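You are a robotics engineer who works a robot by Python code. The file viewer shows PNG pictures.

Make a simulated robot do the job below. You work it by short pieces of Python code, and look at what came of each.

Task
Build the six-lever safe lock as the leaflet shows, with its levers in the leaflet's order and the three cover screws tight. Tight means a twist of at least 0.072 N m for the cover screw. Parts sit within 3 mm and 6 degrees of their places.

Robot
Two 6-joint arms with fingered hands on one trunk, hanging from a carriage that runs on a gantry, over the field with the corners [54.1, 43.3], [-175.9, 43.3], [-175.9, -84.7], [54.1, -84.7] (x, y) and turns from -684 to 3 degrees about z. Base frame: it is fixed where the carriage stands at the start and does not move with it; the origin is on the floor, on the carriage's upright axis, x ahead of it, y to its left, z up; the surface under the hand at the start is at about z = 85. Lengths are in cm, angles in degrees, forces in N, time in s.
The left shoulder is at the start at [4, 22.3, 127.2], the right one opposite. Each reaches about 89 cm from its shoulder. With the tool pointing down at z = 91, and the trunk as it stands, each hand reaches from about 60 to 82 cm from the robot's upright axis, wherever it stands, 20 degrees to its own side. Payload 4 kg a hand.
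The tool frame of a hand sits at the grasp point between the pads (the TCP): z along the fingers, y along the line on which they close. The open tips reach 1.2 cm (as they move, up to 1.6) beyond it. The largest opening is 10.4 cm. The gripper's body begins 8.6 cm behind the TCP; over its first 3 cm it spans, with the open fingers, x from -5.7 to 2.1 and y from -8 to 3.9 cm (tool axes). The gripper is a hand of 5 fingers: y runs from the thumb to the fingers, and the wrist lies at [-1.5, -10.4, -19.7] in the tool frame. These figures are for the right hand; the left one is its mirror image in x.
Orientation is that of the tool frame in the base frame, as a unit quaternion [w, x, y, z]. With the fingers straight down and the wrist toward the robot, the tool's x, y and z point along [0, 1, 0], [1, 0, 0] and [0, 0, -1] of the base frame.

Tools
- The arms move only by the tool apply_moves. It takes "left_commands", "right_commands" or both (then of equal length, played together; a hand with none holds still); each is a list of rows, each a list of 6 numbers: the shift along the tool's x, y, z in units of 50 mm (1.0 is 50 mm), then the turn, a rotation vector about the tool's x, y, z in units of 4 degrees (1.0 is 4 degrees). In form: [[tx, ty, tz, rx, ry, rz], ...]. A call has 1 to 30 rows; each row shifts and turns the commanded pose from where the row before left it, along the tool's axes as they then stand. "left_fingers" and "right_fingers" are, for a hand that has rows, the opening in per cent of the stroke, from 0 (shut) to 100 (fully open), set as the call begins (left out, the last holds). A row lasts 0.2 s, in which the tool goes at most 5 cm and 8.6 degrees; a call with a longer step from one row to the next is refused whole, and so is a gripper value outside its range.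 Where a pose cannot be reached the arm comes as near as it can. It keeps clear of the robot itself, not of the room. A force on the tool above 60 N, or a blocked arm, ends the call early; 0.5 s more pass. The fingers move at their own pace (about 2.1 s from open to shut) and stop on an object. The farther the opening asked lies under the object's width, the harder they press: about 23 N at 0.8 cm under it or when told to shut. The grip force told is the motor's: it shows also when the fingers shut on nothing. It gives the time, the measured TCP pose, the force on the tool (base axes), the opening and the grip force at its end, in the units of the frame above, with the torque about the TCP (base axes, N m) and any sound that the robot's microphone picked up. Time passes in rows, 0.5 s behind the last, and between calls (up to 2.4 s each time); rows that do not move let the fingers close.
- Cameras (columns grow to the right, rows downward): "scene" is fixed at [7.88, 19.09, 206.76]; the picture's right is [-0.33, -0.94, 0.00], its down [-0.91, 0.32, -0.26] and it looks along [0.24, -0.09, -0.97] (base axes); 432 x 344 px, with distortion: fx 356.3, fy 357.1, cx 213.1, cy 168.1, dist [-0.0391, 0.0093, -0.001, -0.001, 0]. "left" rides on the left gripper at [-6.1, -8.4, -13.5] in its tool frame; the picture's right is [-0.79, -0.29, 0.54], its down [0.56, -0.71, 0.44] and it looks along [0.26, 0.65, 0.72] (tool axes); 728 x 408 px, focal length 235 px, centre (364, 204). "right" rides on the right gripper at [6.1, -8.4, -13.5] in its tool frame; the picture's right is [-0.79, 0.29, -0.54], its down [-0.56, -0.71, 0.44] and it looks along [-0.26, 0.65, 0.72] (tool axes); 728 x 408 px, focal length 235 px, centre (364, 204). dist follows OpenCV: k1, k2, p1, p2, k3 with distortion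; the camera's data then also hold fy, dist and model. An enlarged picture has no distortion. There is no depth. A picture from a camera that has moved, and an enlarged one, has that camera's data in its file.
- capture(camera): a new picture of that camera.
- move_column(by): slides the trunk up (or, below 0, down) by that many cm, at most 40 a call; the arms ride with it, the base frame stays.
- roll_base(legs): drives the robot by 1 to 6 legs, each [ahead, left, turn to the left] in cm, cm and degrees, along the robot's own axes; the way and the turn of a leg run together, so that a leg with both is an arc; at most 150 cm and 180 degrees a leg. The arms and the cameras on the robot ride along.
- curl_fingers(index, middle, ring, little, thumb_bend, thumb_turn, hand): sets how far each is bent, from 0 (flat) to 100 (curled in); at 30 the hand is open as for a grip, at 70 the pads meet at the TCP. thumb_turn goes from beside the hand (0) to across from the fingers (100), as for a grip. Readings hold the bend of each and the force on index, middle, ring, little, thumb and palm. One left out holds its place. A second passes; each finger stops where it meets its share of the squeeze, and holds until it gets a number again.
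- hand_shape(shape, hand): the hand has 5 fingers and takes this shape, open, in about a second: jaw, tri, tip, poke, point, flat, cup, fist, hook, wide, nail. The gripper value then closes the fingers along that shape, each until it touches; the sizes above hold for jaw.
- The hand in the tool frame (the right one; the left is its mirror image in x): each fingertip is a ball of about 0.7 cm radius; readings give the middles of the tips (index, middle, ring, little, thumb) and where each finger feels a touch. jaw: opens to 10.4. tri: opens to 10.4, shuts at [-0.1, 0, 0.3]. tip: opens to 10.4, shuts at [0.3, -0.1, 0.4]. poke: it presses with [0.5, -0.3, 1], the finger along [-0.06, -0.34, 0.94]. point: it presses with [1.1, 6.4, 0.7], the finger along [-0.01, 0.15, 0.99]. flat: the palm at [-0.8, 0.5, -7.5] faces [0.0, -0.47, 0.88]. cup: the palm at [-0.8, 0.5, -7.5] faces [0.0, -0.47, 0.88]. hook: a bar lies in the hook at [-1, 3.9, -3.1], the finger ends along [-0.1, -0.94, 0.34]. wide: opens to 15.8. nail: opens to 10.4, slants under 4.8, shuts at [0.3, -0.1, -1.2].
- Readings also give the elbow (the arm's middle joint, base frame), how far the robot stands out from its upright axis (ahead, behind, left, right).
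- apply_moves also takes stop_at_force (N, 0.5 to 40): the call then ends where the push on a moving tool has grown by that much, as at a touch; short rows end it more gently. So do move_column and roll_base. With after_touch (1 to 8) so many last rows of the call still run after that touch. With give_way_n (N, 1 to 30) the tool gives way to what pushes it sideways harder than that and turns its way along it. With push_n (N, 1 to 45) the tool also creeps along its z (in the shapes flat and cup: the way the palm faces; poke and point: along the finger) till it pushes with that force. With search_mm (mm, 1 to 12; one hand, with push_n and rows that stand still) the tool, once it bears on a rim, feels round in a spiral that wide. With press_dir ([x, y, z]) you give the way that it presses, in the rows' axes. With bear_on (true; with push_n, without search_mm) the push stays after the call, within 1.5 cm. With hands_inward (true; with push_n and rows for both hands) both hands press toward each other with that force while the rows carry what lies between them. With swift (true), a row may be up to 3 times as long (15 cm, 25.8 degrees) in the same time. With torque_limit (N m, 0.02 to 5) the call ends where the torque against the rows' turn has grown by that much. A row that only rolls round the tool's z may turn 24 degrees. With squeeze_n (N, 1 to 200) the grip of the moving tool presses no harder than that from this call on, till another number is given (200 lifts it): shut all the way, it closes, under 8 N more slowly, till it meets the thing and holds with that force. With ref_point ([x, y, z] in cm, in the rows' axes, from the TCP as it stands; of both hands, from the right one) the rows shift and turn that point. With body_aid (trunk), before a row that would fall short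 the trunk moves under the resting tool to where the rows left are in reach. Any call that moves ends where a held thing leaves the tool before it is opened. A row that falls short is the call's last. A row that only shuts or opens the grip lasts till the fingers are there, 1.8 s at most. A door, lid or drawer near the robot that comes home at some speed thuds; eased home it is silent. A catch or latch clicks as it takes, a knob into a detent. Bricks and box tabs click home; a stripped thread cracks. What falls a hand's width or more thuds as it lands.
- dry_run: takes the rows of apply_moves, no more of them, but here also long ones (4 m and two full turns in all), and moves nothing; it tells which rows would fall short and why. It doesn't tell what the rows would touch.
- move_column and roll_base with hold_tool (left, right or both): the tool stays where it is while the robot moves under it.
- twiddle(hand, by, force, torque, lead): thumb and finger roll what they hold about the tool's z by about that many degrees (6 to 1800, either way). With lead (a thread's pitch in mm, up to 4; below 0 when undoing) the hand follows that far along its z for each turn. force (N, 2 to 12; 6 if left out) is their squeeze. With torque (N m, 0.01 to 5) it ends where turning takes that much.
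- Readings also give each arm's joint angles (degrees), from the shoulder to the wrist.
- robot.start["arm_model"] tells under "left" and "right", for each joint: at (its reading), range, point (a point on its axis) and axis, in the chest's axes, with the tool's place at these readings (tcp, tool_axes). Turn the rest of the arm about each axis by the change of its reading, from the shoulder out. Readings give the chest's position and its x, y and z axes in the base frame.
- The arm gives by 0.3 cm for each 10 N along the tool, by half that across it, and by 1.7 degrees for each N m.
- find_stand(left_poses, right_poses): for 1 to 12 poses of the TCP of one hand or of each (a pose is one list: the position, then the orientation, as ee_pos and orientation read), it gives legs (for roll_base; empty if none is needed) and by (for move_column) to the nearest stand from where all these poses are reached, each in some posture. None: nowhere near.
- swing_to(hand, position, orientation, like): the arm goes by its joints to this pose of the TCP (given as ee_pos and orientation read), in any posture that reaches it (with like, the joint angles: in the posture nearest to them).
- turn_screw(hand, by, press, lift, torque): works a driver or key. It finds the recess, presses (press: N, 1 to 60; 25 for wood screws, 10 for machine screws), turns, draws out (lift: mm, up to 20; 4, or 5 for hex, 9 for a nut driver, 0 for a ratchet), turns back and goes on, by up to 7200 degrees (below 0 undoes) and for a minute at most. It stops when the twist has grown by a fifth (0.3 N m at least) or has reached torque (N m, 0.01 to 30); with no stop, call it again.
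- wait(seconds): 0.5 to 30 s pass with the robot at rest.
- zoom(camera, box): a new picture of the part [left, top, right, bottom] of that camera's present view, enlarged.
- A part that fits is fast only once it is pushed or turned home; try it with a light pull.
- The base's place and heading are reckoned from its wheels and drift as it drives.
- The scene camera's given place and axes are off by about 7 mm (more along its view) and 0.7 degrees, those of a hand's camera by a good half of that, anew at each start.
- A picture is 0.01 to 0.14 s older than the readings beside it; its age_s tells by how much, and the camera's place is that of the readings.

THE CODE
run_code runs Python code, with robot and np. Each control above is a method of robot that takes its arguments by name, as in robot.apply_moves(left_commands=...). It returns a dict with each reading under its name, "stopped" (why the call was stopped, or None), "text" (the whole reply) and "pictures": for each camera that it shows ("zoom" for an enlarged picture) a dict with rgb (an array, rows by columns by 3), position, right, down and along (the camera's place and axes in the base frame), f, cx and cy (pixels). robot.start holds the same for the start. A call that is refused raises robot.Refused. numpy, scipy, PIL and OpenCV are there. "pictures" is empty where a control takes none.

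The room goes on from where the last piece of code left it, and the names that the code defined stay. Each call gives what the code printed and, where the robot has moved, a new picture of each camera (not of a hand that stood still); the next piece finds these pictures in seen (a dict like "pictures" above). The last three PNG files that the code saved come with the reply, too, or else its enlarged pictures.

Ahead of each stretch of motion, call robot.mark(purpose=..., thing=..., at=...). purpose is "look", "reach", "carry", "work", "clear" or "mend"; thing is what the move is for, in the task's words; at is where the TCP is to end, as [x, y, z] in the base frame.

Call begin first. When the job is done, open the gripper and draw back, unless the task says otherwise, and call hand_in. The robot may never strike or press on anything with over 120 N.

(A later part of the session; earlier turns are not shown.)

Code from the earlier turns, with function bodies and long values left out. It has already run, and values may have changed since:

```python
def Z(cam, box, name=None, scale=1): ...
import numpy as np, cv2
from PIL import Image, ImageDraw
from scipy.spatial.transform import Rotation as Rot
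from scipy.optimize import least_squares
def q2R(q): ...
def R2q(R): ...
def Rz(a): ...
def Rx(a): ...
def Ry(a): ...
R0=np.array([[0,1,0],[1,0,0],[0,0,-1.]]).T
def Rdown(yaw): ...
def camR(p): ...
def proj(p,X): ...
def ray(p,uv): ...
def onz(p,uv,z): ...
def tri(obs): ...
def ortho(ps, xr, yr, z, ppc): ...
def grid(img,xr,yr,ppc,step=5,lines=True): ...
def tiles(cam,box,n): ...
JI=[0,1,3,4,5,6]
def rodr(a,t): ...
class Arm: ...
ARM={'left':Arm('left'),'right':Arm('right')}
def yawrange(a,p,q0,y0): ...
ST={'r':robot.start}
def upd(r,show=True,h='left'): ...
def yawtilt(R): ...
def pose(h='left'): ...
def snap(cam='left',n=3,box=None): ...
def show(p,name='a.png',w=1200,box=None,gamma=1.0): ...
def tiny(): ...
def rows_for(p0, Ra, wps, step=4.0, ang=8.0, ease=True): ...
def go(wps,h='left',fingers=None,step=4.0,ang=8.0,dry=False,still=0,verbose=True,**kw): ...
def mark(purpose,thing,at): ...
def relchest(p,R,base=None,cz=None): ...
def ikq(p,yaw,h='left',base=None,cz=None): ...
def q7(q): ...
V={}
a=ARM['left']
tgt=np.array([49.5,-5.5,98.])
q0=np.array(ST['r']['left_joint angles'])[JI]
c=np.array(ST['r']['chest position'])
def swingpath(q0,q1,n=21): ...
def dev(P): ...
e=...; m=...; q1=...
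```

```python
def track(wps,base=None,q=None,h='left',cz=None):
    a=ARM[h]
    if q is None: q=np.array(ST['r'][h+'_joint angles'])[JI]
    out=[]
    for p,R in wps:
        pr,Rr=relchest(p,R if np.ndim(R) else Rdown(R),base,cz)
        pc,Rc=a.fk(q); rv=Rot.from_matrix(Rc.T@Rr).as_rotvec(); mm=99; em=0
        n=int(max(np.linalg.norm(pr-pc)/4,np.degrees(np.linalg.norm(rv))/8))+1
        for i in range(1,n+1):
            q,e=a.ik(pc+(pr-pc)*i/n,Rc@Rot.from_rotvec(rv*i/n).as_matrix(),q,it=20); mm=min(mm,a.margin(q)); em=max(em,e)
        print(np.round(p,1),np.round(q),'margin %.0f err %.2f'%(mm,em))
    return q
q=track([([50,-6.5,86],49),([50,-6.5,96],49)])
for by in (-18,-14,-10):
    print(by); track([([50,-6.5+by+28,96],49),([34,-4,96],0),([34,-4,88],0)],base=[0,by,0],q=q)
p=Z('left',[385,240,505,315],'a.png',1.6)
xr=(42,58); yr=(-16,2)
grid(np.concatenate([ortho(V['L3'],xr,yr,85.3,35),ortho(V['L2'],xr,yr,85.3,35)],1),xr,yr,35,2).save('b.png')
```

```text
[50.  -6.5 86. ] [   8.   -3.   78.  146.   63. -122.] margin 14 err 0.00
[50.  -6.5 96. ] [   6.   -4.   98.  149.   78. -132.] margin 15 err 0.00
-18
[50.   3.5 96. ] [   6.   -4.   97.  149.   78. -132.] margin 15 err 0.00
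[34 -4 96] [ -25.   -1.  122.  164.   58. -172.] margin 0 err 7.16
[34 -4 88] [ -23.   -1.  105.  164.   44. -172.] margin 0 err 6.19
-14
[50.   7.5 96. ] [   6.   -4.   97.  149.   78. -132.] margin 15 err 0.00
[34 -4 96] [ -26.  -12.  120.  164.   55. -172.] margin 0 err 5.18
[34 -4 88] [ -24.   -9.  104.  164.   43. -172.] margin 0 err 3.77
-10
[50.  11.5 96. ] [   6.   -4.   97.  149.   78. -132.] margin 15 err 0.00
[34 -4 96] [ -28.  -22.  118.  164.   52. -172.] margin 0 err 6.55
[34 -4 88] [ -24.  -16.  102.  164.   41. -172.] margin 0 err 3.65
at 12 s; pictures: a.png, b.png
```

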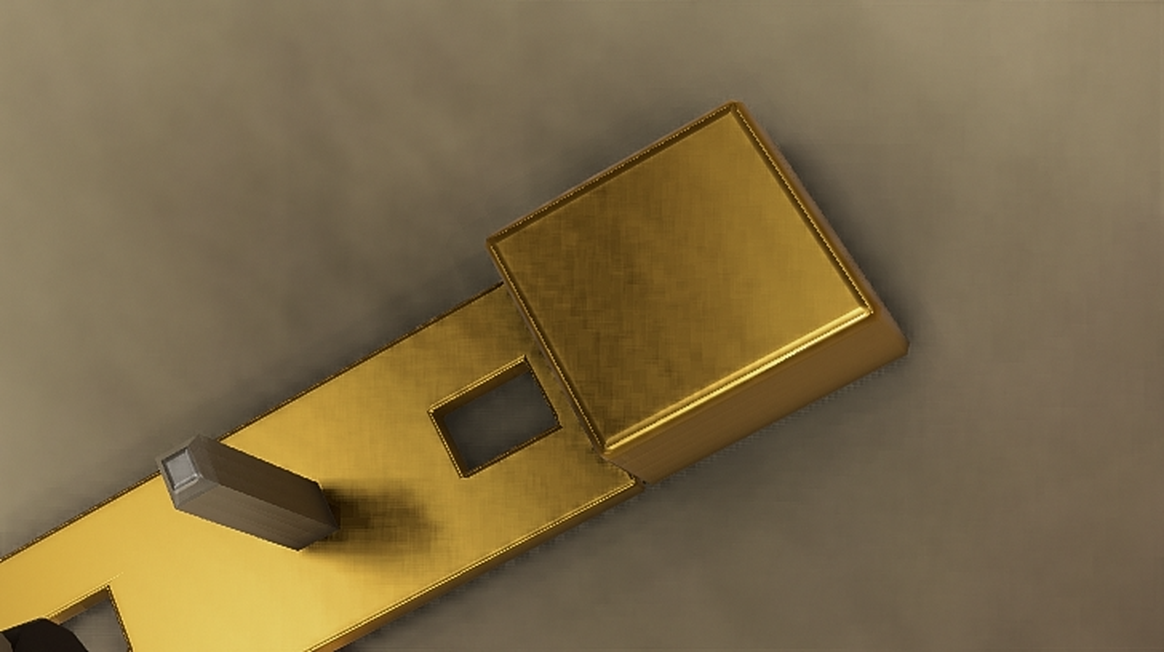

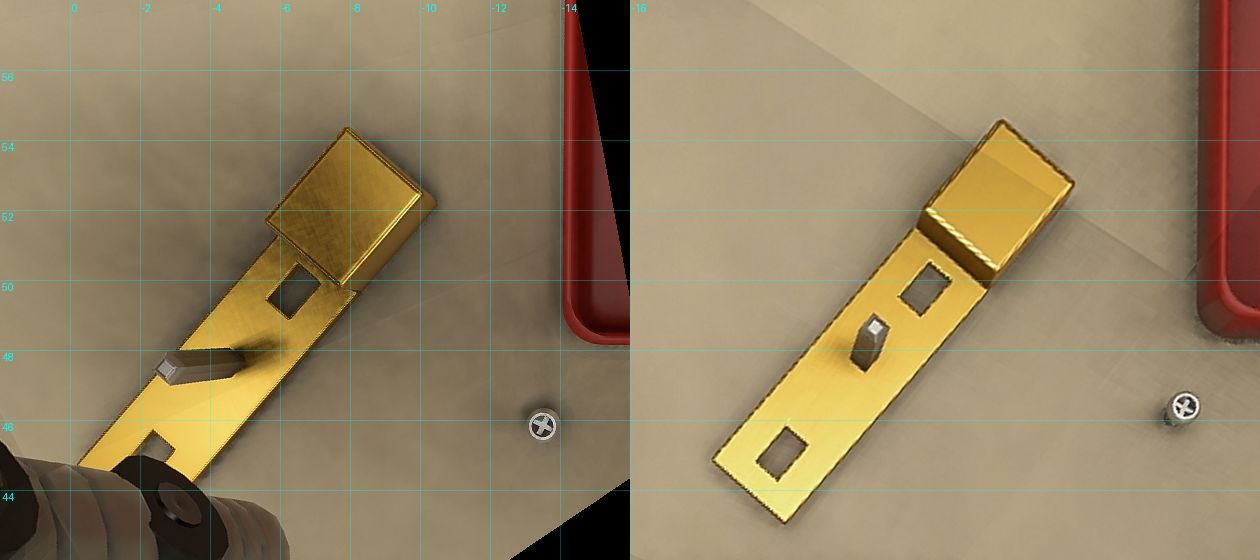

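```python
r=upd(robot.hand_shape(shape='nail',hand='left'))
print(r['left_fingertips'],r['left_bend'])
p=robot.capture(camera='left')['pictures']['left']; show(p,'a.png',1100)
p=Z('scene',[205,80,277,137],'b.png',2.2)
p=Z('right',[0,290,200,408],'c.png',1.2)
```

```text
t=12.6 stop=None pos=[49.5, -5.61, 97.95] yaw/tilt=[48.93 -0.04 -0.11] F=[-0.4, 0.4, -0.3] T=[0.04, -0.02, 0.0] open=9.92 grip=0.0 ff=[0.0, 0.0, 0.1, 0.1, 0.0, 0.0]
[[-1.08, 5.63, 0.31], [0.92, -0.28, -4.66], [2.62, -0.71, -5.31], [4.17, -1.02, -5.53], [0.01, -5.92, 0.2]] [32.0, 92.0, 94.0, 92.0, 30.0, 98.0]
at 13 s; pictures: scene, left, a.png, b.png, c.png
```

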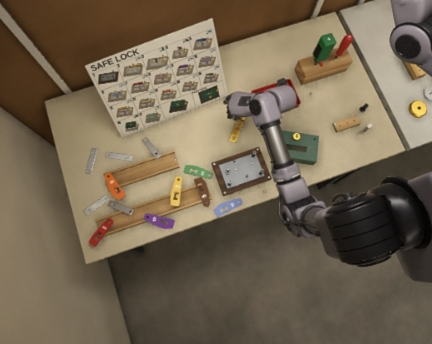

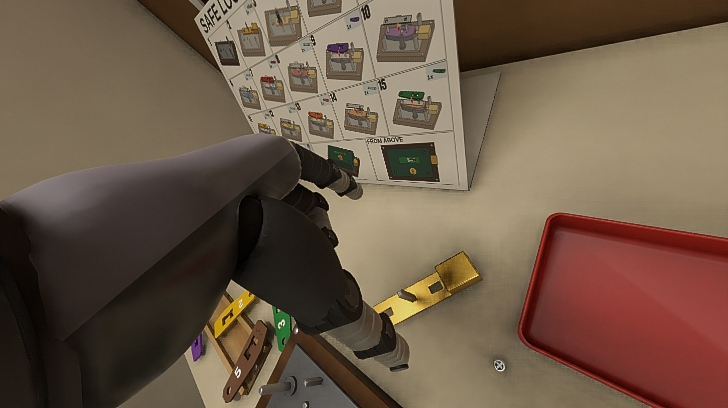

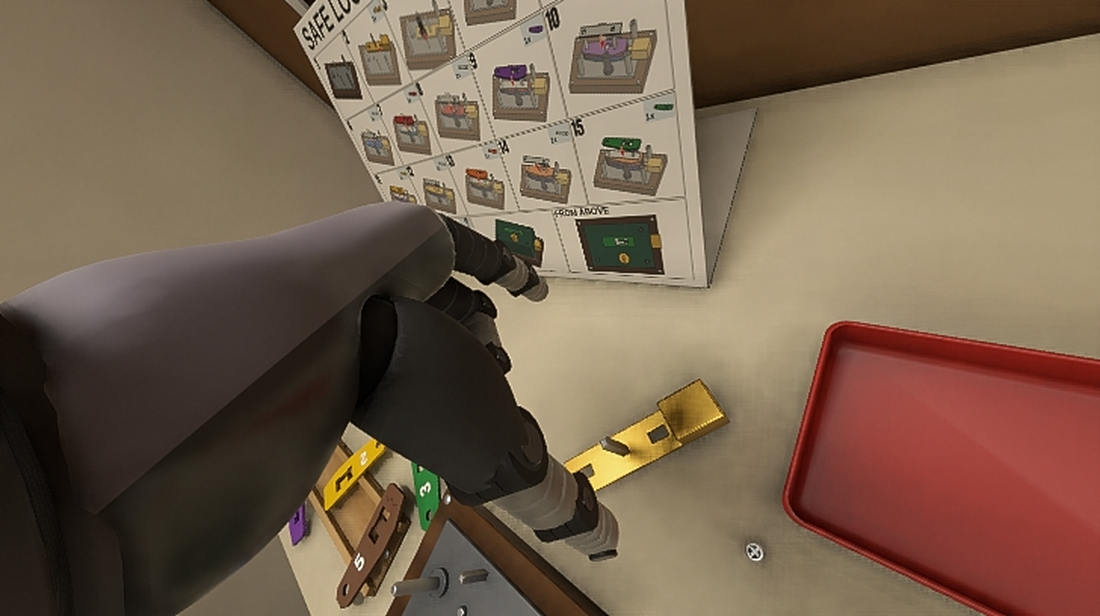

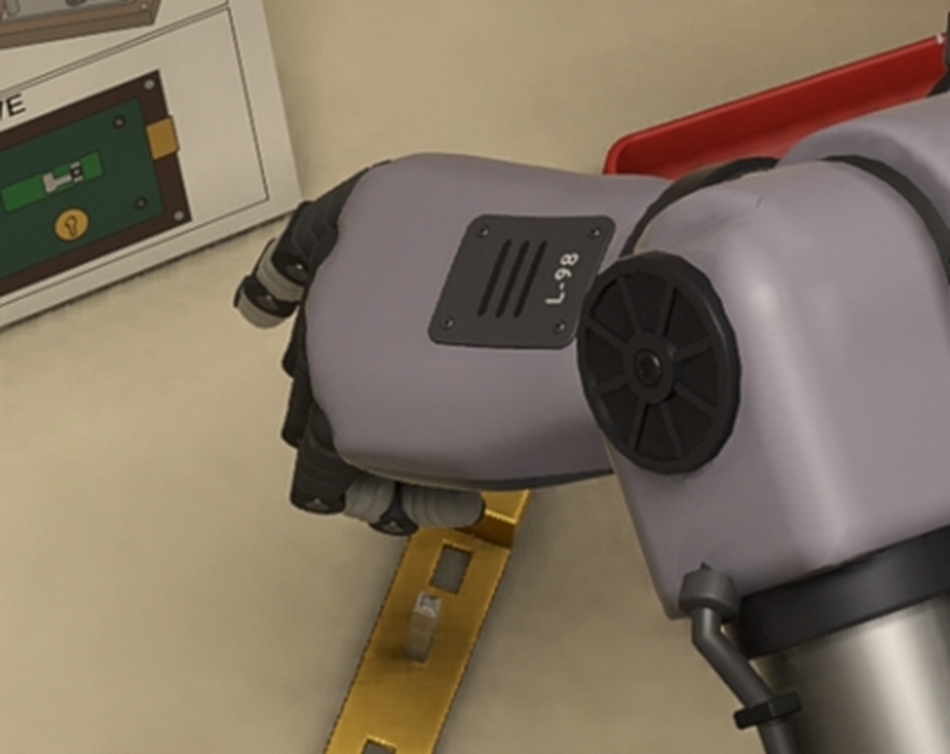

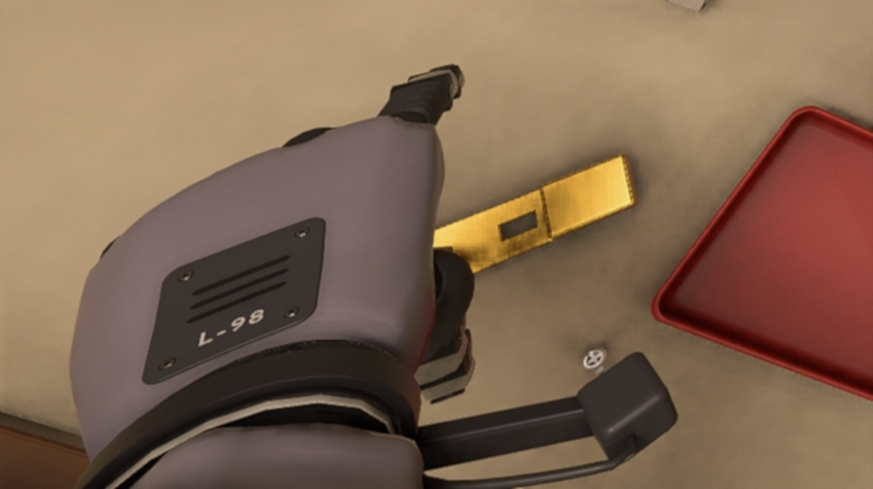

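```python
H=snap('left',6,[270,140,391,275])
def toolcam(p):
    q=dict(p); R=p['tR']; q['position']=R.T@(p['position']-p['tp'])
    for k in ('right','down','along'): q[k]=R.T@p[k]
    return q
Ht=toolcam(H); print({k:Ht[k] for k in ('position','right','down','along')})
# side view of the plane x=+0.92 (tool): right=+y, down=+z
def planeview(p,O,U,W,ur,wr,ppc):
    v,u=np.mgrid[0:int((wr[1]-wr[0])*ppc),0:int((ur[1]-ur[0])*ppc)]
    X=np.array(O)+(ur[0]+(u.reshape(-1,1)+.5)/ppc)*np.array(U)+(wr[0]+(v.reshape(-1,1)+.5)/ppc)*np.array(W)
    uv=(proj(p,X)-.5).reshape(u.shape+(2,)).astype(np.float32)
    return cv2.remap(p['rgb'],uv[...,0],uv[...,1],cv2.INTER_CUBIC)
im=Image.fromarray((255*(H['rgb']/255.)**0.6).astype(np.uint8)); d=ImageDraw.Draw(im)
for y in range(-1,7):
    uv=proj(Ht,[[0.92,y,-8],[0.92,y,0]]); d.line([tuple(uv[0]),tuple(uv[1])],fill=(0,255,255)); d.text(tuple(uv[1]),'y%d'%y,fill=(255,255,0))
for z in range(-8,1):
    uv=proj(Ht,[[0.92,-1,z],[0.92,7,z]]); d.line([tuple(uv[0]),tuple(uv[1])],fill=(0,255,0)); d.text(tuple(uv[1]),'z%d'%z,fill=(255,255,0))
for t_ in H['tips']:
    uv=proj(Ht,t_)[0]; d.ellipse([uv[0]-4,uv[1]-4,uv[0]+4,uv[1]+4],fill=(255,0,0))
im.save('a.png')
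V['L3b']=snap('left',6,[240,325,361,408]); show(V['L3b'],'b.png',900)
V['L2']['rgb'].shape
```

```text
{'position': array([ -6.119,  -8.369, -13.444]), 'right': array([-0.79 , -0.288,  0.541]), 'down': array([ 0.556, -0.708,  0.436]), 'along': array([0.257, 0.645, 0.719])}
at 13 s; pictures: a.png, b.png
```

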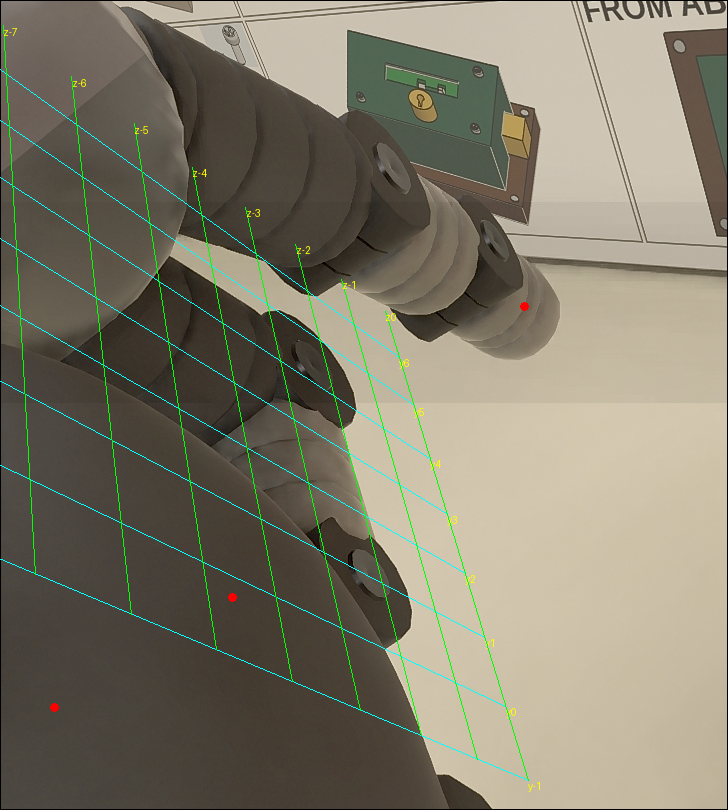

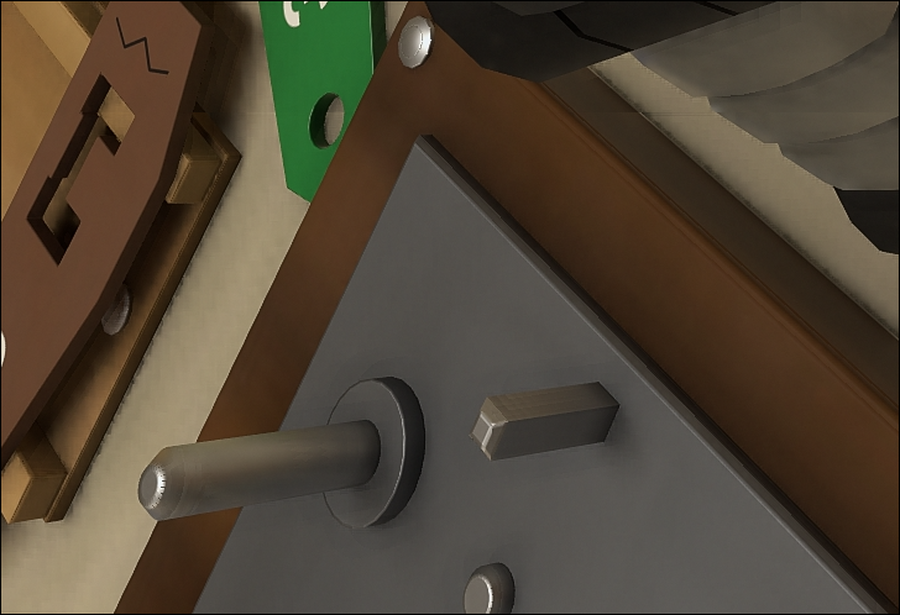

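```python
lib4 = r'''
def crop(p,c,w,h=None,s=3,step=20,gamma=1.0,pts=None):
    h=h or w; x0=int(c[0]-w/2); y0=int(c[1]-h/2)
    a=Image.fromarray(p['rgb']).crop((x0,y0,x0+w,y0+h)); a=np.array(a)
    if gamma!=1: a=(255*(a/255.)**gamma).astype(np.uint8)
    im=Image.fromarray(a).resize((int(w*s),int(h*s)),Image.BICUBIC); d=ImageDraw.Draw(im,'RGBA')
    if step:
        for x in range((x0//step+1)*step,x0+w,step): d.line([((x-x0)*s,0),((x-x0)*s,h*s)],fill=(0,255,255,45)); d.text(((x-x0)*s+1,0),str(x),fill=(0,255,255,255))
        for y in range((y0//step+1)*step,y0+h,step): d.line([(0,(y-y0)*s),(w*s,(y-y0)*s)],fill=(0,255,255,45)); d.text((0,(y-y0)*s+1),str(y),fill=(0,255,255,255))
    if pts is not None:
        for u,v in pts: u=(u-x0)*s; v=(v-y0)*s; d.ellipse([u-1,v-1,u+1,v+1],fill=(255,0,0,255))
    return im
def mosaic(ims,cols,name='a.png'):
    w=max(i.width for i in ims); h=max(i.height for i in ims); rows=(len(ims)+cols-1)//cols
    M=Image.new('RGB',(w*cols,h*rows))
    for k,i in enumerate(ims): M.paste(i,((k%cols)*w,(k//cols)*h))
    M.save(name)
'''
open('lib4.py','w').write(lib4); exec(lib4)
for k,nm in (('L2','a.png'),('S0','b.png')):
    c=proj(V[k],[33.5,-0.7,87])[0]; print(k,c)
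    w=(660,480) if k=='L2' else (400,330)
    crop(V[k],c,w[0],w[1],s=2 if k=='L2' else 3,step=20 if k=='S0' else 40).save(nm)
crop(V['L3b'],(364,250),728,500,s=1.6,step=40).save('c.png')
```

```text
L2 [729.328 976.168]
S0 [1200.04   897.712]
at 13 s; pictures: a.png, b.png, c.png
```

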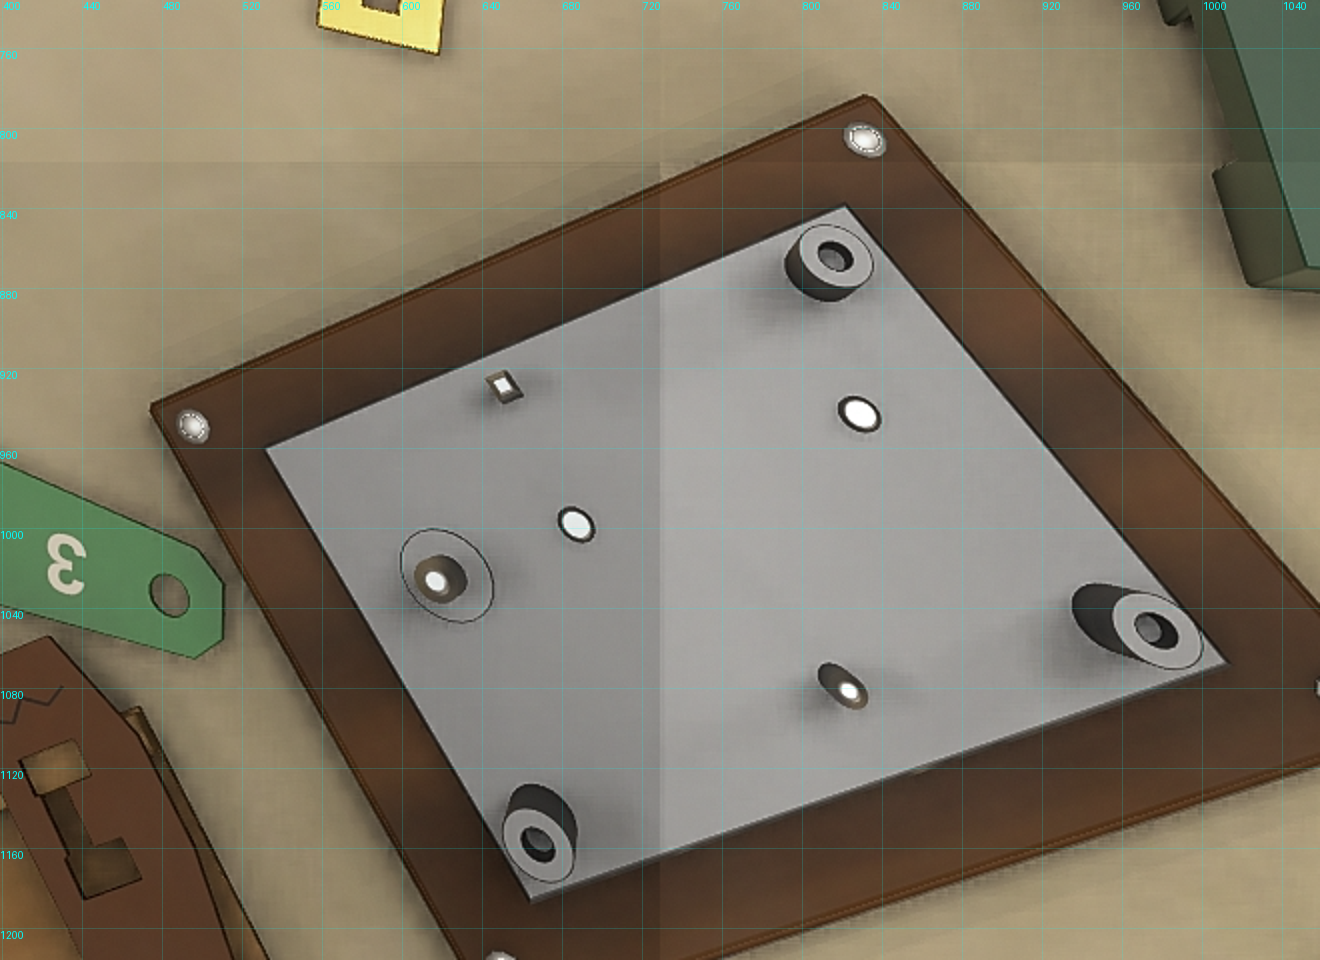

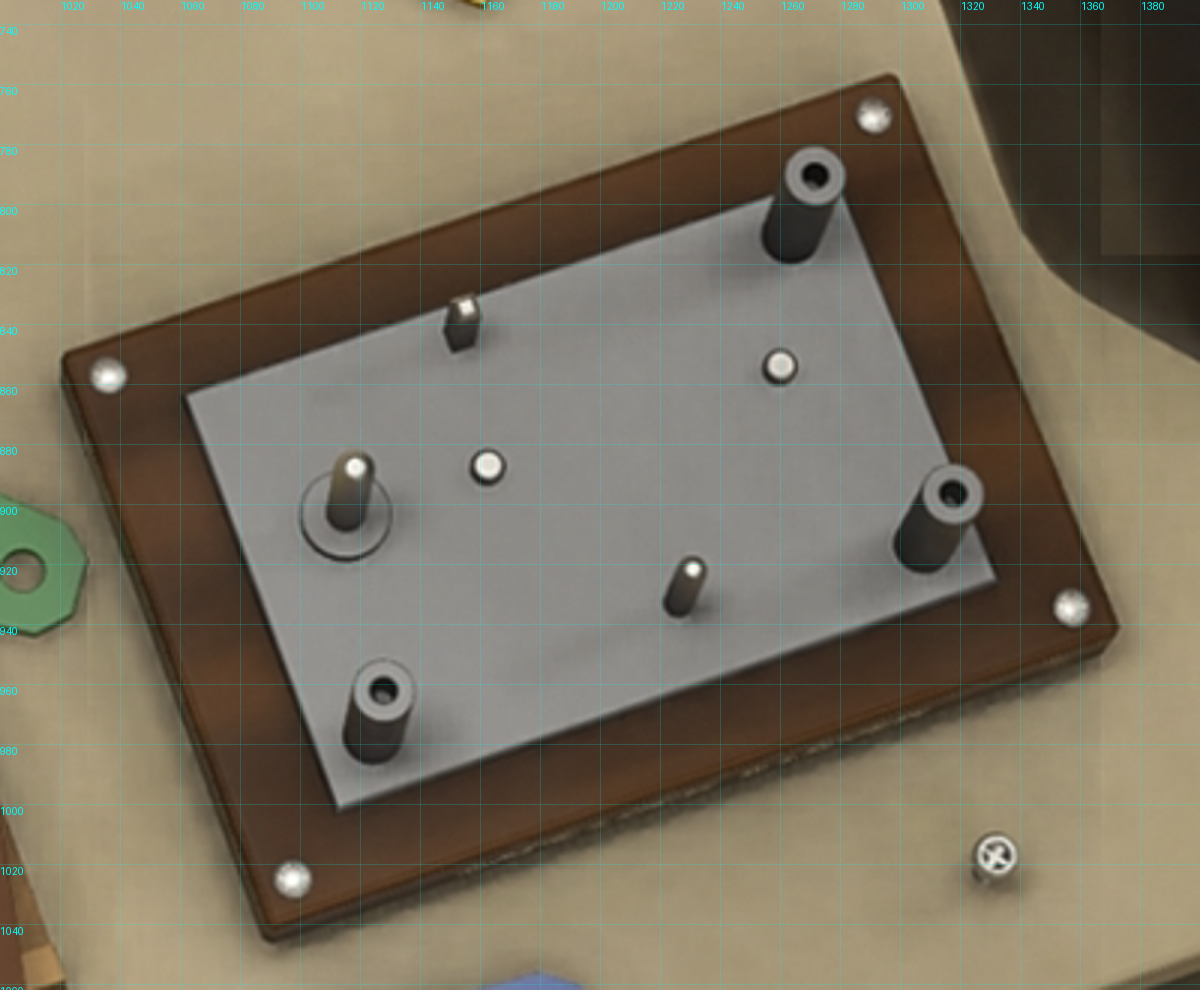

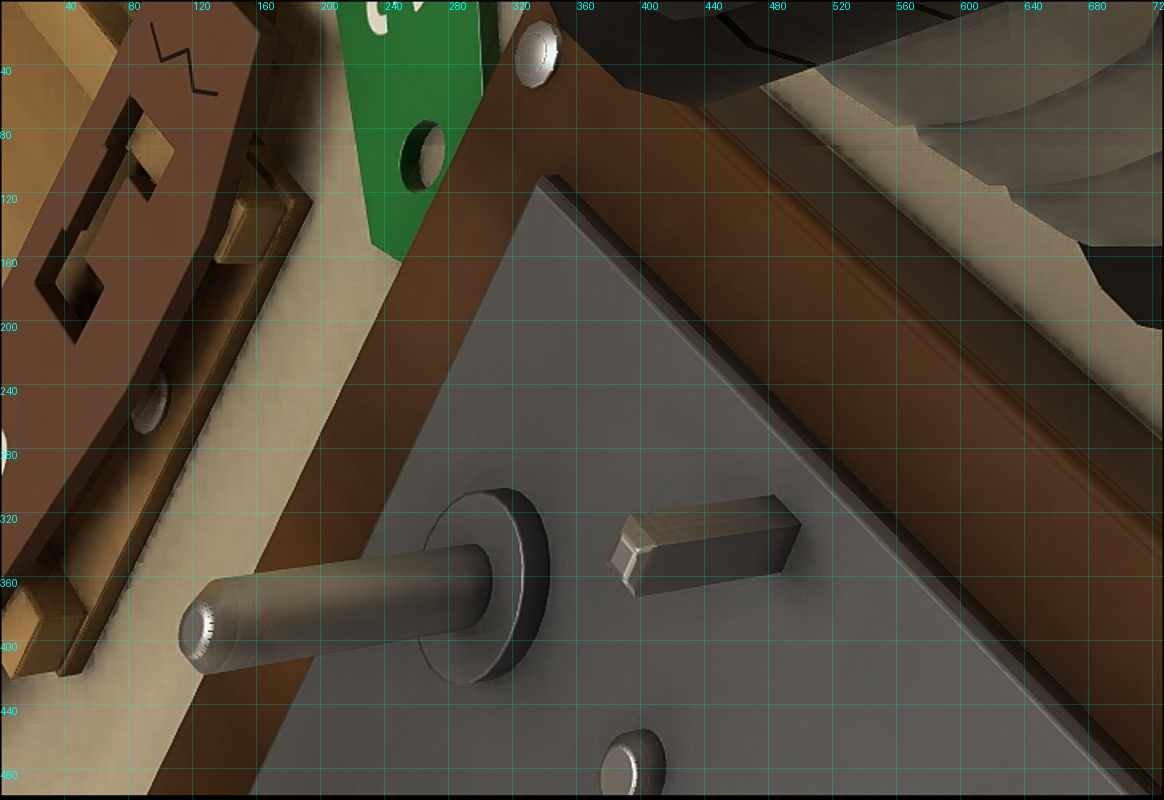

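```python
OBS={}
def addobs(view,x0,y0,s,d,sig=1.0):
    for k,(u,v) in d.items(): OBS[(view,k)]=(x0+u/s,y0+v/s,sig)
addobs('L2',399,736,2,dict(piv=(435.5,581),g1=(576,523.5),g2=(860,413.5),sq=(502.5,385),key=(849,691),PF=(835,255.5),PN=(1157,630),PL=(538.5,845),cFL=(266,449),cFR=(846,206),cNR=(1227,662),cNL=(532,899),wFL=(193,426),wFR=(865,139),green_h=(169,595)),0.6)
addobs('S0',1000,732,3,dict(piv=(355.5,467),g1=(488,465),g2=(780.5,365),sq=(466,305.5),key=(693,569),PF=(815,175),PN=(953,493),PL=(383.5,689.5),cFL=(186.5,396),cNR=(996,578),cNL=(338,806),wFL=(108,375),wFR=(874,116),wNL=(293,879),wNR=(1072,607),green_h=(22,571),scr1=(996,855)),0.5)
addobs('L3b',0,0,1.6,dict(piv=(198,629),sq=(623,557),g1=(618,773),cFL=(536,184),wFL=(533,53),green_h=(422,157)),1.5)
for k,nm,w,s in (('L3','a.png',(640,520),1.9),('L2','b.png',(330,300),3),('S0','c.png',(260,260),3.5)):
    c=proj(V[k],[48.5,-8,85.5])[0]; print(k,int(c[0]-w[0]/2),int(c[1]-w[1]/2),s)
    crop(V[k],c,w[0],w[1],s=s,step=0).save(nm)
```

```text
L3 732 553 1.9
L2 480 470 3
S0 1092 514 3.5
at 13 s; pictures: a.png, b.png, c.png
```

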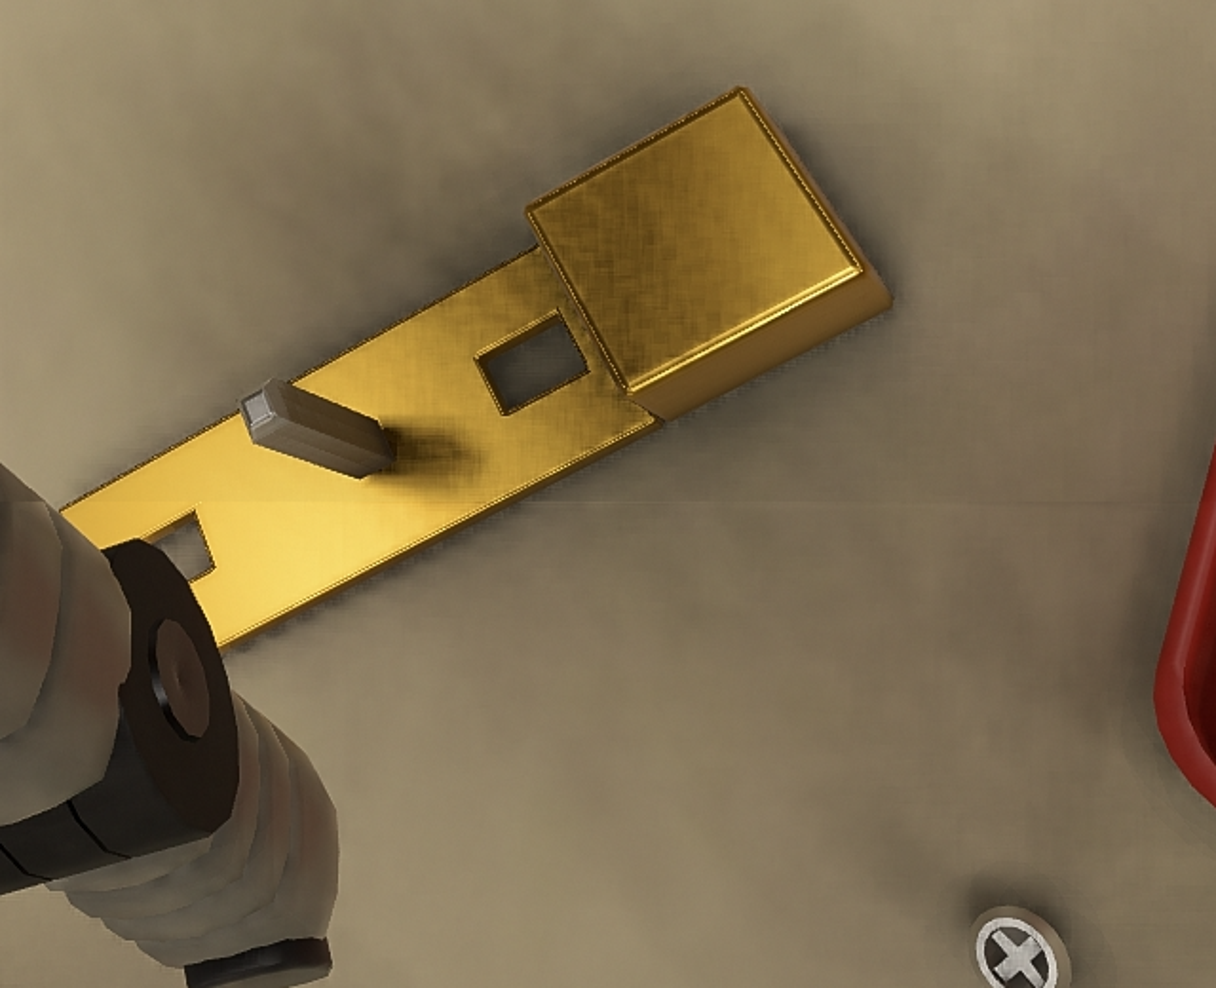

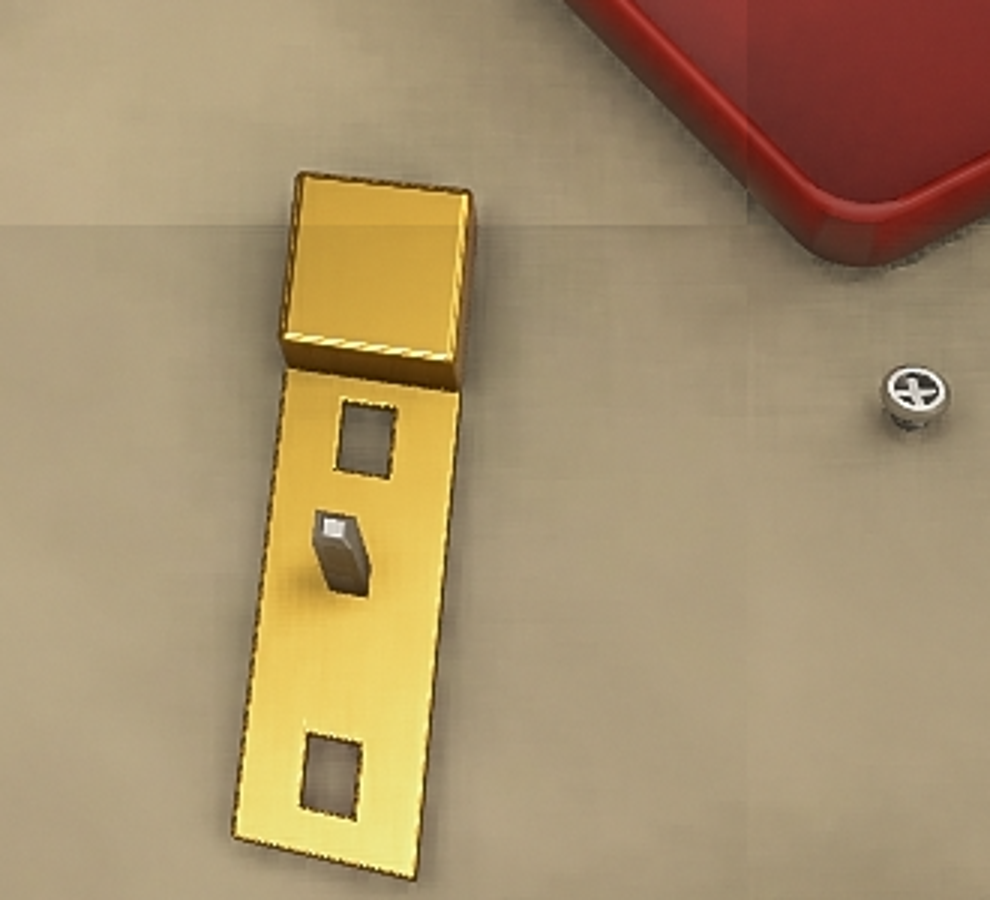

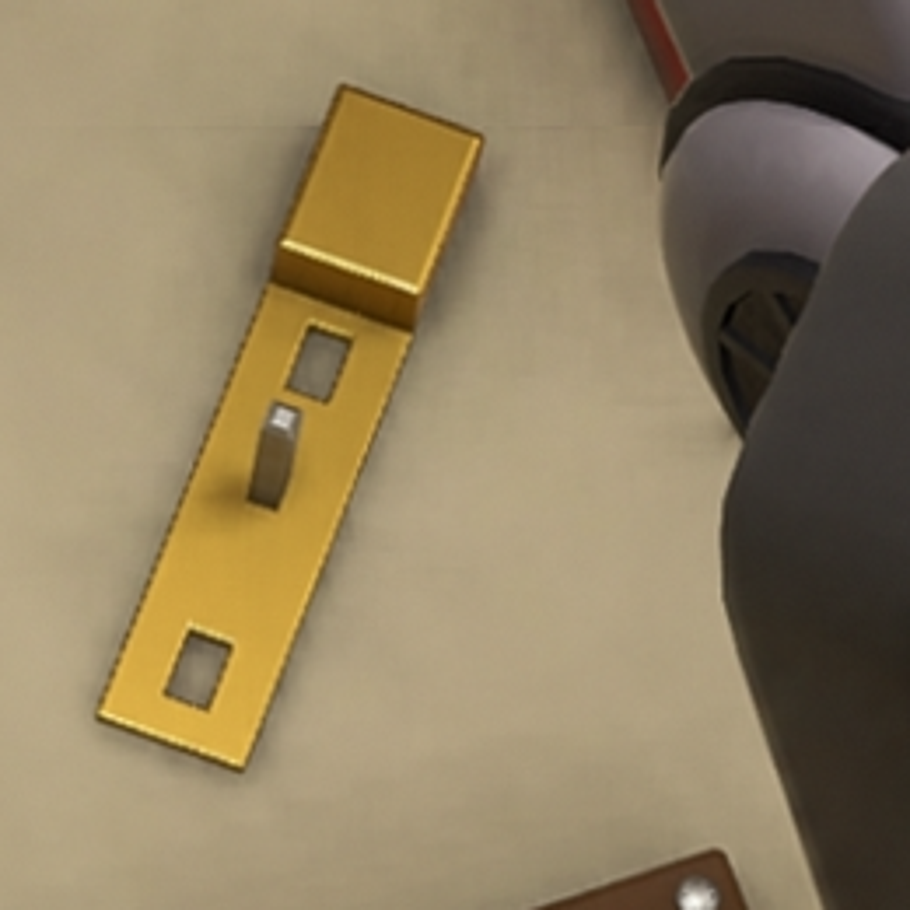

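```python
addobs('L3',732,553,1.9,dict(b_st=(259,408),b_s2=(532,362),b_h1=(741,88),b_h2=(866,270),b_h3=(629,396),b_h4=(526,209),b_s1a=(198,508),b_s1b=(215,567),scr2=(1017,956)),1.2)
addobs('L2',480,470,3,dict(b_st=(333.5,527),b_s2=(366,438),b_h1=(299,172),b_h2=(473,189),b_h3=(452,360),b_h4=(280,337),b_s1a=(308,732),b_s1b=(364,740),scr2=(916,389),b_t1=(231,837),b_t2=(417,881),b_s1=(331,776)),0.7)
addobs('S0',1092,514,3.5,dict(b_st=(283,417),b_s2=(319,363),b_h1=(342,85),b_h2=(484,134),b_h3=(421,293),b_h4=(279,243),b_s1a=(190,626),b_s1b=(236,641),b_t1=(96,715),b_t2=(244,769),b_s1=(199,668)),0.6)
lib5 = r'''
from scipy.sparse import lil_matrix
CAL={'left':np.zeros(6),'right':np.zeros(6),'scene':np.zeros(6)}; STAND={}; VIEWD={}; PT={}
NOM={}
for _h in ('left','right'):
    _s=-1 if _h=='left' else 1
    _M=np.array([[-0.79,0.2885*_s,-0.541*_s],[-0.5565*_s,-0.7075,0.436],[-0.257*_s,0.6455,0.719]]).T
    _u,_,_vt=np.linalg.svd(_M); NOM[_h]=(np.array([6.1*_s,-8.39,-13.47]),_u@_vt)
def rv(w): return Rot.from_rotvec(np.radians(w)).as_matrix()
def camtool(h,cal=None):
    c=CAL[h] if cal is None else cal
    return NOM[h][0]+c[:3], rv(c[3:])@NOM[h][1]
def standof(p): return tuple(p['base'])
def fixed(p,cal=None,st=None,dv=None):
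    # the view with the calibration applied; st = (dx,dy,dyaw) of the stand; dv = small error of this view
    q=dict(p); c=(CAL if cal is None else cal)[p['cam']]
    if p['cam']=='scene':
        C=p['position']+c[:3]; R=rv(c[3:])@camR(p)
    else:
        t,Rc=camtool(p['cam'],c); tp,tR=p['tp'],p['tR']
        if dv is not None: tp=tp+dv[:3]; tR=rv(dv[3:])@tR
        if st is not None:
            b=np.array([p['base'][0],p['base'][1],0]); B=Rz(st[2]); tp=B@(tp-b)+b+np.array([st[0],st[1],0]); tR=B@tR
        C=tp+tR@t; R=tR@Rc; q['tp']=tp; q['tR']=tR
    q['position']=C; q['right']=R[:,0]; q['down']=R[:,1]; q['along']=R[:,2]
    return q
def W(k):
    p=V[k]; return fixed(p,st=STAND.get(p.get('stand')),dv=VIEWD.get(k))
def BA(ref,extra=None,verbose=True):
    views=sorted(set(v for v,_ in OBS)); cnt={}
    for v,k in OBS: cnt[k]=cnt.get(k,0)+1
    pts=sorted(k for k in cnt if cnt[k]>=2)
    hv=[v for v in views if V[v]['cam']!='scene']
    stands=sorted(set(V[v]['stand'] for v in hv)-{ref}); cams=sorted(set(V[v]['cam'] for v in views))
    for k in pts:
        if k not in PT: PT[k]=tri([(W(v),OBS[(v,kk)][:2]) for v,kk in OBS if kk==k])[0]
    x0=np.concatenate([CAL[c] for c in cams]+[STAND.get(s,np.zeros(3)) for s in stands]+[VIEWD.get(v,np.zeros(6)) for v in hv]+[PT[k] for k in pts])
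    byv={v:[k for k in pts if (v,k) in OBS] for v in views}
    def un(x):
        i=0; cal={};st={};dv={};P={}
        for c in cams: cal[c]=x[i:i+6]; i+=6
        for s in stands: st[s]=x[i:i+3]; i+=3
        for v in hv: dv[v]=x[i:i+6]; i+=6
        for k in pts: P[k]=x[i:i+3]; i+=3
        return cal,st,dv,P
    def res(x,det=False):
        cal,st,dv,P=un(x); r=[]; D={}
        for v in views:
            if not byv[v]: continue
            q=fixed(V[v],cal,st.get(V[v].get('stand')),dv.get(v)); o=np.array([OBS[(v,k)] for k in byv[v]])
            e=proj(q,[P[k] for k in byv[v]])-o[:,:2]; D[v]=e; r.append((e/o[:,2:3]).ravel())
        if det: return D
        for c in cams: r.append(cal[c]/(np.array([.5,.5,.8,.5,.5,.5]) if c=='scene' else np.array([.3,.3,.3,.3,.3,.3])))
        for s in stands: r.append(st[s]/np.array([.5,.5,.3]))
        for v in hv: r.append(dv[v]/np.array([.04,.04,.04,.07,.07,.07]))
        if extra: r.append(np.asarray(extra(P,cal)))
        return np.concatenate(r)
    s=least_squares(res,x0,loss='soft_l1',f_scale=2.0,max_nfev=30)
    cal,st,dv,P=un(s.x); CAL.update(cal); STAND.update(st); VIEWD.update(dv); PT.update(P)
    if verbose:
        cov=np.linalg.pinv(s.jac.T@s.jac); sd=np.sqrt(np.diag(cov))
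        for i,c in enumerate(cams): print(c,cal[c],'+-',sd[6*i:6*i+6])
        print({k:np.round(v,2).tolist() for k,v in st.items()})
        for v,e in res(s.x,True).items():
            n=np.linalg.norm(e,axis=1); print(v,'n',len(n),'rms %.2f'%np.sqrt((n**2).mean()),'worst',byv[v][n.argmax()],'%.1f'%n.max(),np.round(dv[v],2) if v in dv else '')
    return s
'''
open('lib5.py','w').write(lib5); exec(lib5)
print(toolcam(V['L2'])['position'],toolcam(V['L3'])['position'],toolcam(V['L0'])['position'],camR(toolcam(V['L2'])).T,NOM['left'][1].T)
for k in ('L0','L1','R0'): V[k]['stand']=0
for k in ('L2','R2','L3','L3b'): V[k]['stand']=1
def extra(P,cal):
    zs=np.array([P[k][2] for k in ('cFL','cNL','cNR')]); zp=np.array([P[k][2] for k in ('PF','PN','PL')])
    return np.r_[(zs-zs.mean())/0.01,(zp-zp.mean())/0.01,(P['g1'][2]-P['g2'][2])/0.01,(P['wFL'][2]-P['wFR'][2])/0.01]
s=BA(1,extra)
for k in sorted(PT): print(k,PT[k])
```

```text
[ -6.106  -8.337 -13.38 ] [ -6.09   -8.263 -13.564] [ -6.144  -8.413 -13.45 ] [[-0.789 -0.289  0.543]
 [ 0.558 -0.706  0.435]
 [ 0.258  0.646  0.718]] [[-0.79  -0.288  0.541]
 [ 0.557 -0.707  0.436]
 [ 0.257  0.645  0.719]]
left [ 0.087  0.02  -0.806 -0.349  0.156  0.296] +- [0.212 0.216 0.534 0.227 0.193 0.275]
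scene [ 0.429 -0.23  -0.256  0.018  0.395 -0.285] +- [0.434 0.392 0.569 0.203 0.221 0.282]
{}
L2 n 26 rms 1.98 worst b_t2 4.8 [-0.12  0.02 -0.02 -0.04 -0.03 -0.02]
L3 n 9 rms 0.77 worst scr2 1.4 [ 0.39 -0.12 -0.05 -0.04 -0.05  0.02]
L3b n 6 rms 18.49 worst wFL 33.0 [-0.06  0.3   0.24  0.09  0.09 -0.04]
S0 n 25 rms 2.58 worst PL 6.5 
PF [35.698 -5.563 95.555]
PL [29.438  5.279 95.554]
PN [29.315 -5.74  95.555]
b_h1 [54.344 -8.404 87.488]
b_h2 [ 52.57  -10.466  87.526]
b_h3 [50.079 -8.279 87.586]
b_h4 [51.845 -6.25  87.616]
b_s1 [44.404 -1.963 89.777]
b_s1a [46.143 -2.513 86.204]
b_s1b [45.558 -3.16  86.331]
b_s2 [50.03  -6.445 86.083]
b_st [47.987 -4.704 89.855]
b_t1 [44.423 -0.107 89.091]
b_t2 [42.463 -2.039 89.876]
cFL [36.919  6.344 90.061]
cNL [28.325  6.433 90.069]
cNR [28.182 -6.985 90.069]
g1 [33.6    1.382 90.088]
g2 [33.481 -4.63  90.092]
green_h [35.185 10.444 87.346]
key [29.831 -1.002 94.039]
piv [33.545  4.322 93.328]
scr2 [ 46.305 -13.612  87.05 ]
sq [36.172  0.971 91.585]
wFL [37.885  7.581 90.034]
wFR [37.65  -8.261 90.009]
at 13 s; pictures: none, as the robot has not moved
```

```python
c=robot.capture(camera='left'); print(c.keys(), c['text'][:300])
lib6 = r'''
NOM['left']=(np.array([-6.12,-8.39,-13.46]),NOM['left'][1]); NOM['right']=(np.array([6.12,-8.39,-13.46]),NOM['right'][1])
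def toolfrom(p,h):
    R=camR(p)@NOM[h][1].T; return p['position']-R@NOM[h][0],R
def pose(h='left'):
    return toolfrom(robot.capture(camera=h)['pictures'][h],h)
'''
open('lib6.py','w').write(lib6); exec(lib6)
for k,p in V.items():
    if p['cam']!='scene':
        old=p['tp']; p['tp'],p['tR']=toolfrom(p,p['cam']); print(k,old,p['tp'],yawtilt(p['tR']))
print(pose()[0])
for k in CAL: CAL[k]=np.zeros(6)
VIEWD.clear()
for k in list(PT):
    v=[v for v,kk in OBS if kk==k and v.startswith('L')][0]; PT[k]=onz(W(v),OBS[(v,k)][:2],87)[0]
src=lib5.replace("loss='soft_l1',f_scale=2.0,max_nfev=30","loss=LOSS,f_scale=2.0,max_nfev=60,x_scale='jac'")
src=src[src.index('def BA('):]; open('lib5b.py','w').write(src); exec(src)
LOSS='linear'
s=BA(1,extra)
for k in sorted(PT): print(k,PT[k])
tiny()
```

```text
dict_keys(['stopped', 'text', 'taken', 'pictures']) taken
L0 [ 42.11  34.05 112.07] [ 42.099  34.048 112.078] [-0.147 -0.058  0.085]
R0 [ 62.27   3.81 128.39] [ 62.301   3.963 128.672] [ 0.042 -0.026  0.114]
L1 [ 41.93  34.03 132.94] [ 42.06   34.082 133.066] [-0.178 -0.09   0.122]
L2 [ 41.99   6.13 133.06] [ 42.058   6.162 132.998] [ 0.103 -0.038  0.115]
R2 [ 62.23 -23.82 149.37] [ 62.35  -23.859 149.612] [ 0.368 -0.005 -0.013]
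L3 [49.53 -5.62 97.98] [49.615 -5.492 98.095] [48.835 -0.122 -0.117]
L3b [49.5  -5.61 97.95] [49.506 -5.594 97.933] [48.962 -0.031 -0.106]
[49.506 -5.594 97.933]
left [-0.207  0.255  0.095 -0.055  0.007 -0.061] +- [0.173 0.177 0.283 0.171 0.168 0.24 ]
scene [-0.289  0.293  0.696 -0.124  0.329 -0.313] +- [0.362 0.354 0.377 0.173 0.187 0.242]
{}
L2 n 26 rms 0.28 worst b_h2 0.7 [ 0.   -0.01 -0.01  0.   -0.01  0.04]
L3 n 9 rms 0.61 worst b_s1a 1.0 [-0.04 -0.03 -0.   -0.02  0.02  0.02]
L3b n 6 rms 0.70 worst green_h 1.1 [ 0.04  0.04  0.    0.02 -0.01 -0.05]
S0 n 25 rms 0.19 worst sq 0.4 
PF [36.101 -6.272 91.938]
PL [29.389  5.122 91.939]
PN [29.322 -6.433 91.938]
b_h1 [54.191 -8.494 87.362]
b_h2 [ 52.444 -10.535  87.422]
b_h3 [50.009 -8.387 87.372]
b_h4 [51.747 -6.369 87.36 ]
b_s1 [45.233 -2.496 85.991]
b_s1a [46.094 -2.649 85.739]
b_s1b [45.529 -3.305 85.887]
b_s2 [49.956 -6.563 85.794]
b_st [47.951 -4.844 89.475]
b_t1 [45.085 -0.506 85.833]
b_t2 [43.249 -2.605 85.871]
cFL [37.095  6.196 87.717]
cNL [28.3    6.245 87.717]
cNR [28.226 -7.529 87.717]
g1 [33.68   1.123 88.064]
g2 [33.632 -5.05  88.064]
green_h [35.278 10.313 85.746]
key [29.853 -1.453 90.645]
piv [33.677  4.096 91.791]
scr2 [ 46.356 -13.634  87.102]
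sq [36.358  0.695 90.074]
wFL [38.095  7.486 87.45 ]
wFR [37.978 -8.851 87.45 ]
at 13 s; pictures: t.png
```

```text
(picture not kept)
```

```python
def Rgrip(by,skew,tilt=0): return Rz(by)@Rx(tilt)@Rz(skew)@R0
mid=np.array([-0.38,0,0.38])
Rp=Rgrip(49.3,10.4,12); Pp=np.array([52.46,-8.71,86.72])-Rp@mid
q=track([(Pp+[0,0,4],Rp),(Pp,Rp),(Pp+[0,0,9],Rp)])
Rl=Rgrip(-0.4,10.4,12); Pl=np.array([33.6,-8.35,88.95])-Rl@mid
for base in ([0,-28,0],[-8,-28,0],[-12,-24,0],[0,-28,-10],[0,-22,-15],[-5,-20,-15]):
    print(base); track([(Pl+[0,0,8],Rl),(Pl,Rl)],base=base,q=q)
```

```text
[52.2 -8.6 91.2] [  19.  -11.   71.  130.   82. -118.] margin 12 err 0.00
[52.2 -8.6 87.2] [  22.  -10.   59.  130.   77. -111.] margin 13 err 0.00
[52.2 -8.6 96.2] [  18.  -12.   82.  129.   88. -125.] margin 11 err 0.00
[0, -28, 0]
[33.5 -8.1 97.4] [ -26.   -2.  126.  161.   63. -172.] margin 0 err 0.29
[33.5 -8.1 89.4] [ -25.   -2.  111.  158.   50. -167.] margin 2 err 0.00
[-8, -28, 0]
[33.5 -8.1 97.4] [ -12.   -2.  116.  162.   66. -172.] margin 0 err 0.48
[33.5 -8.1 89.4] [ -12.   -2.  101.  159.   53. -168.] margin 1 err 0.00
[-12, -24, 0]
[33.5 -8.1 97.4] [  -6.  -10.  109.  155.   65. -172.] margin 0 err 1.32
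[33.5 -8.1 89.4] [  -5.   -8.   94.  153.   53. -168.] margin 1 err 0.00
[0, -28, -10]
[33.5 -8.1 97.4] [ -31.    9.  130.  161.   68. -155.] margin 3 err 0.00
[33.5 -8.1 89.4] [ -29.    6.  115.  157.   55. -151.] margin 5 err 0.00
[0, -22, -15]
[33.5 -8.1 97.4] [ -33.   -5.  131.  151.   66. -159.] margin 10 err 0.00
[33.5 -8.1 89.4] [ -30.   -4.  116.  147.   55. -150.] margin 14 err 0.00
[-5, -20, -15]
[33.5 -8.1 97.4] [ -23.   -6.  125.  150.   69. -161.] margin 10 err 0.00
[33.5 -8.1 89.4] [ -22.   -5.  111.  147.   58. -152.] margin 14 err 0.00
at 13 s; pictures: none, as the robot has not moved
```

```python
mark('reach','bolt',Pp)
upd(robot.hand_shape(shape='tip',hand='left'),False)
r=go([(Pp+[0,0,3.0],Rp,2.5)],fingers=45,ang=5,still=2)
print(r['left_fingertips'],r['left_bend'])
V['L4']=snap('left',4,[273,170,455,372]); V['L4']['stand']=1
w=W('L4'); ks=[k for k in PT if k.startswith('b_')]+['scr2']
pts=list(proj(w,[PT[k] for k in ks]))+list(proj(w,w['tp']+w['tips'][[0,4]]@w['tR'].T))
crop(w,(364,404),728,808,s=1.4,step=0,pts=pts).save('a.png')
```

```text
t=15.1 stop=None pos=[52.22, -8.61, 90.17] yaw/tilt=[59.58 -2.13 11.88] F=[1.3, 0.4, 0.7] T=[-0.02, 0.02, 0.01] open=4.76 grip=0.1 ff=[0.1, 0.0, 0.0, 0.1, 0.1, 0.1]
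  | left_mean force: [0.37, -0.01, -0.44]
  | right_mean force: [-0.01, -0.08, -0.03]
  | left joints allow a turn about the tool's z of: [40.0, -30.0]
[[-0.84, 3.07, 0.36], [1.0, -0.43, -4.65], [2.57, -0.76, -5.5], [4.17, -1.02, -6.14], [0.04, -3.24, 0.34]] [52.0, 93.0, 95.0, 96.0, 51.0, 100.0]
at 15 s; pictures: scene, left, a.png
```

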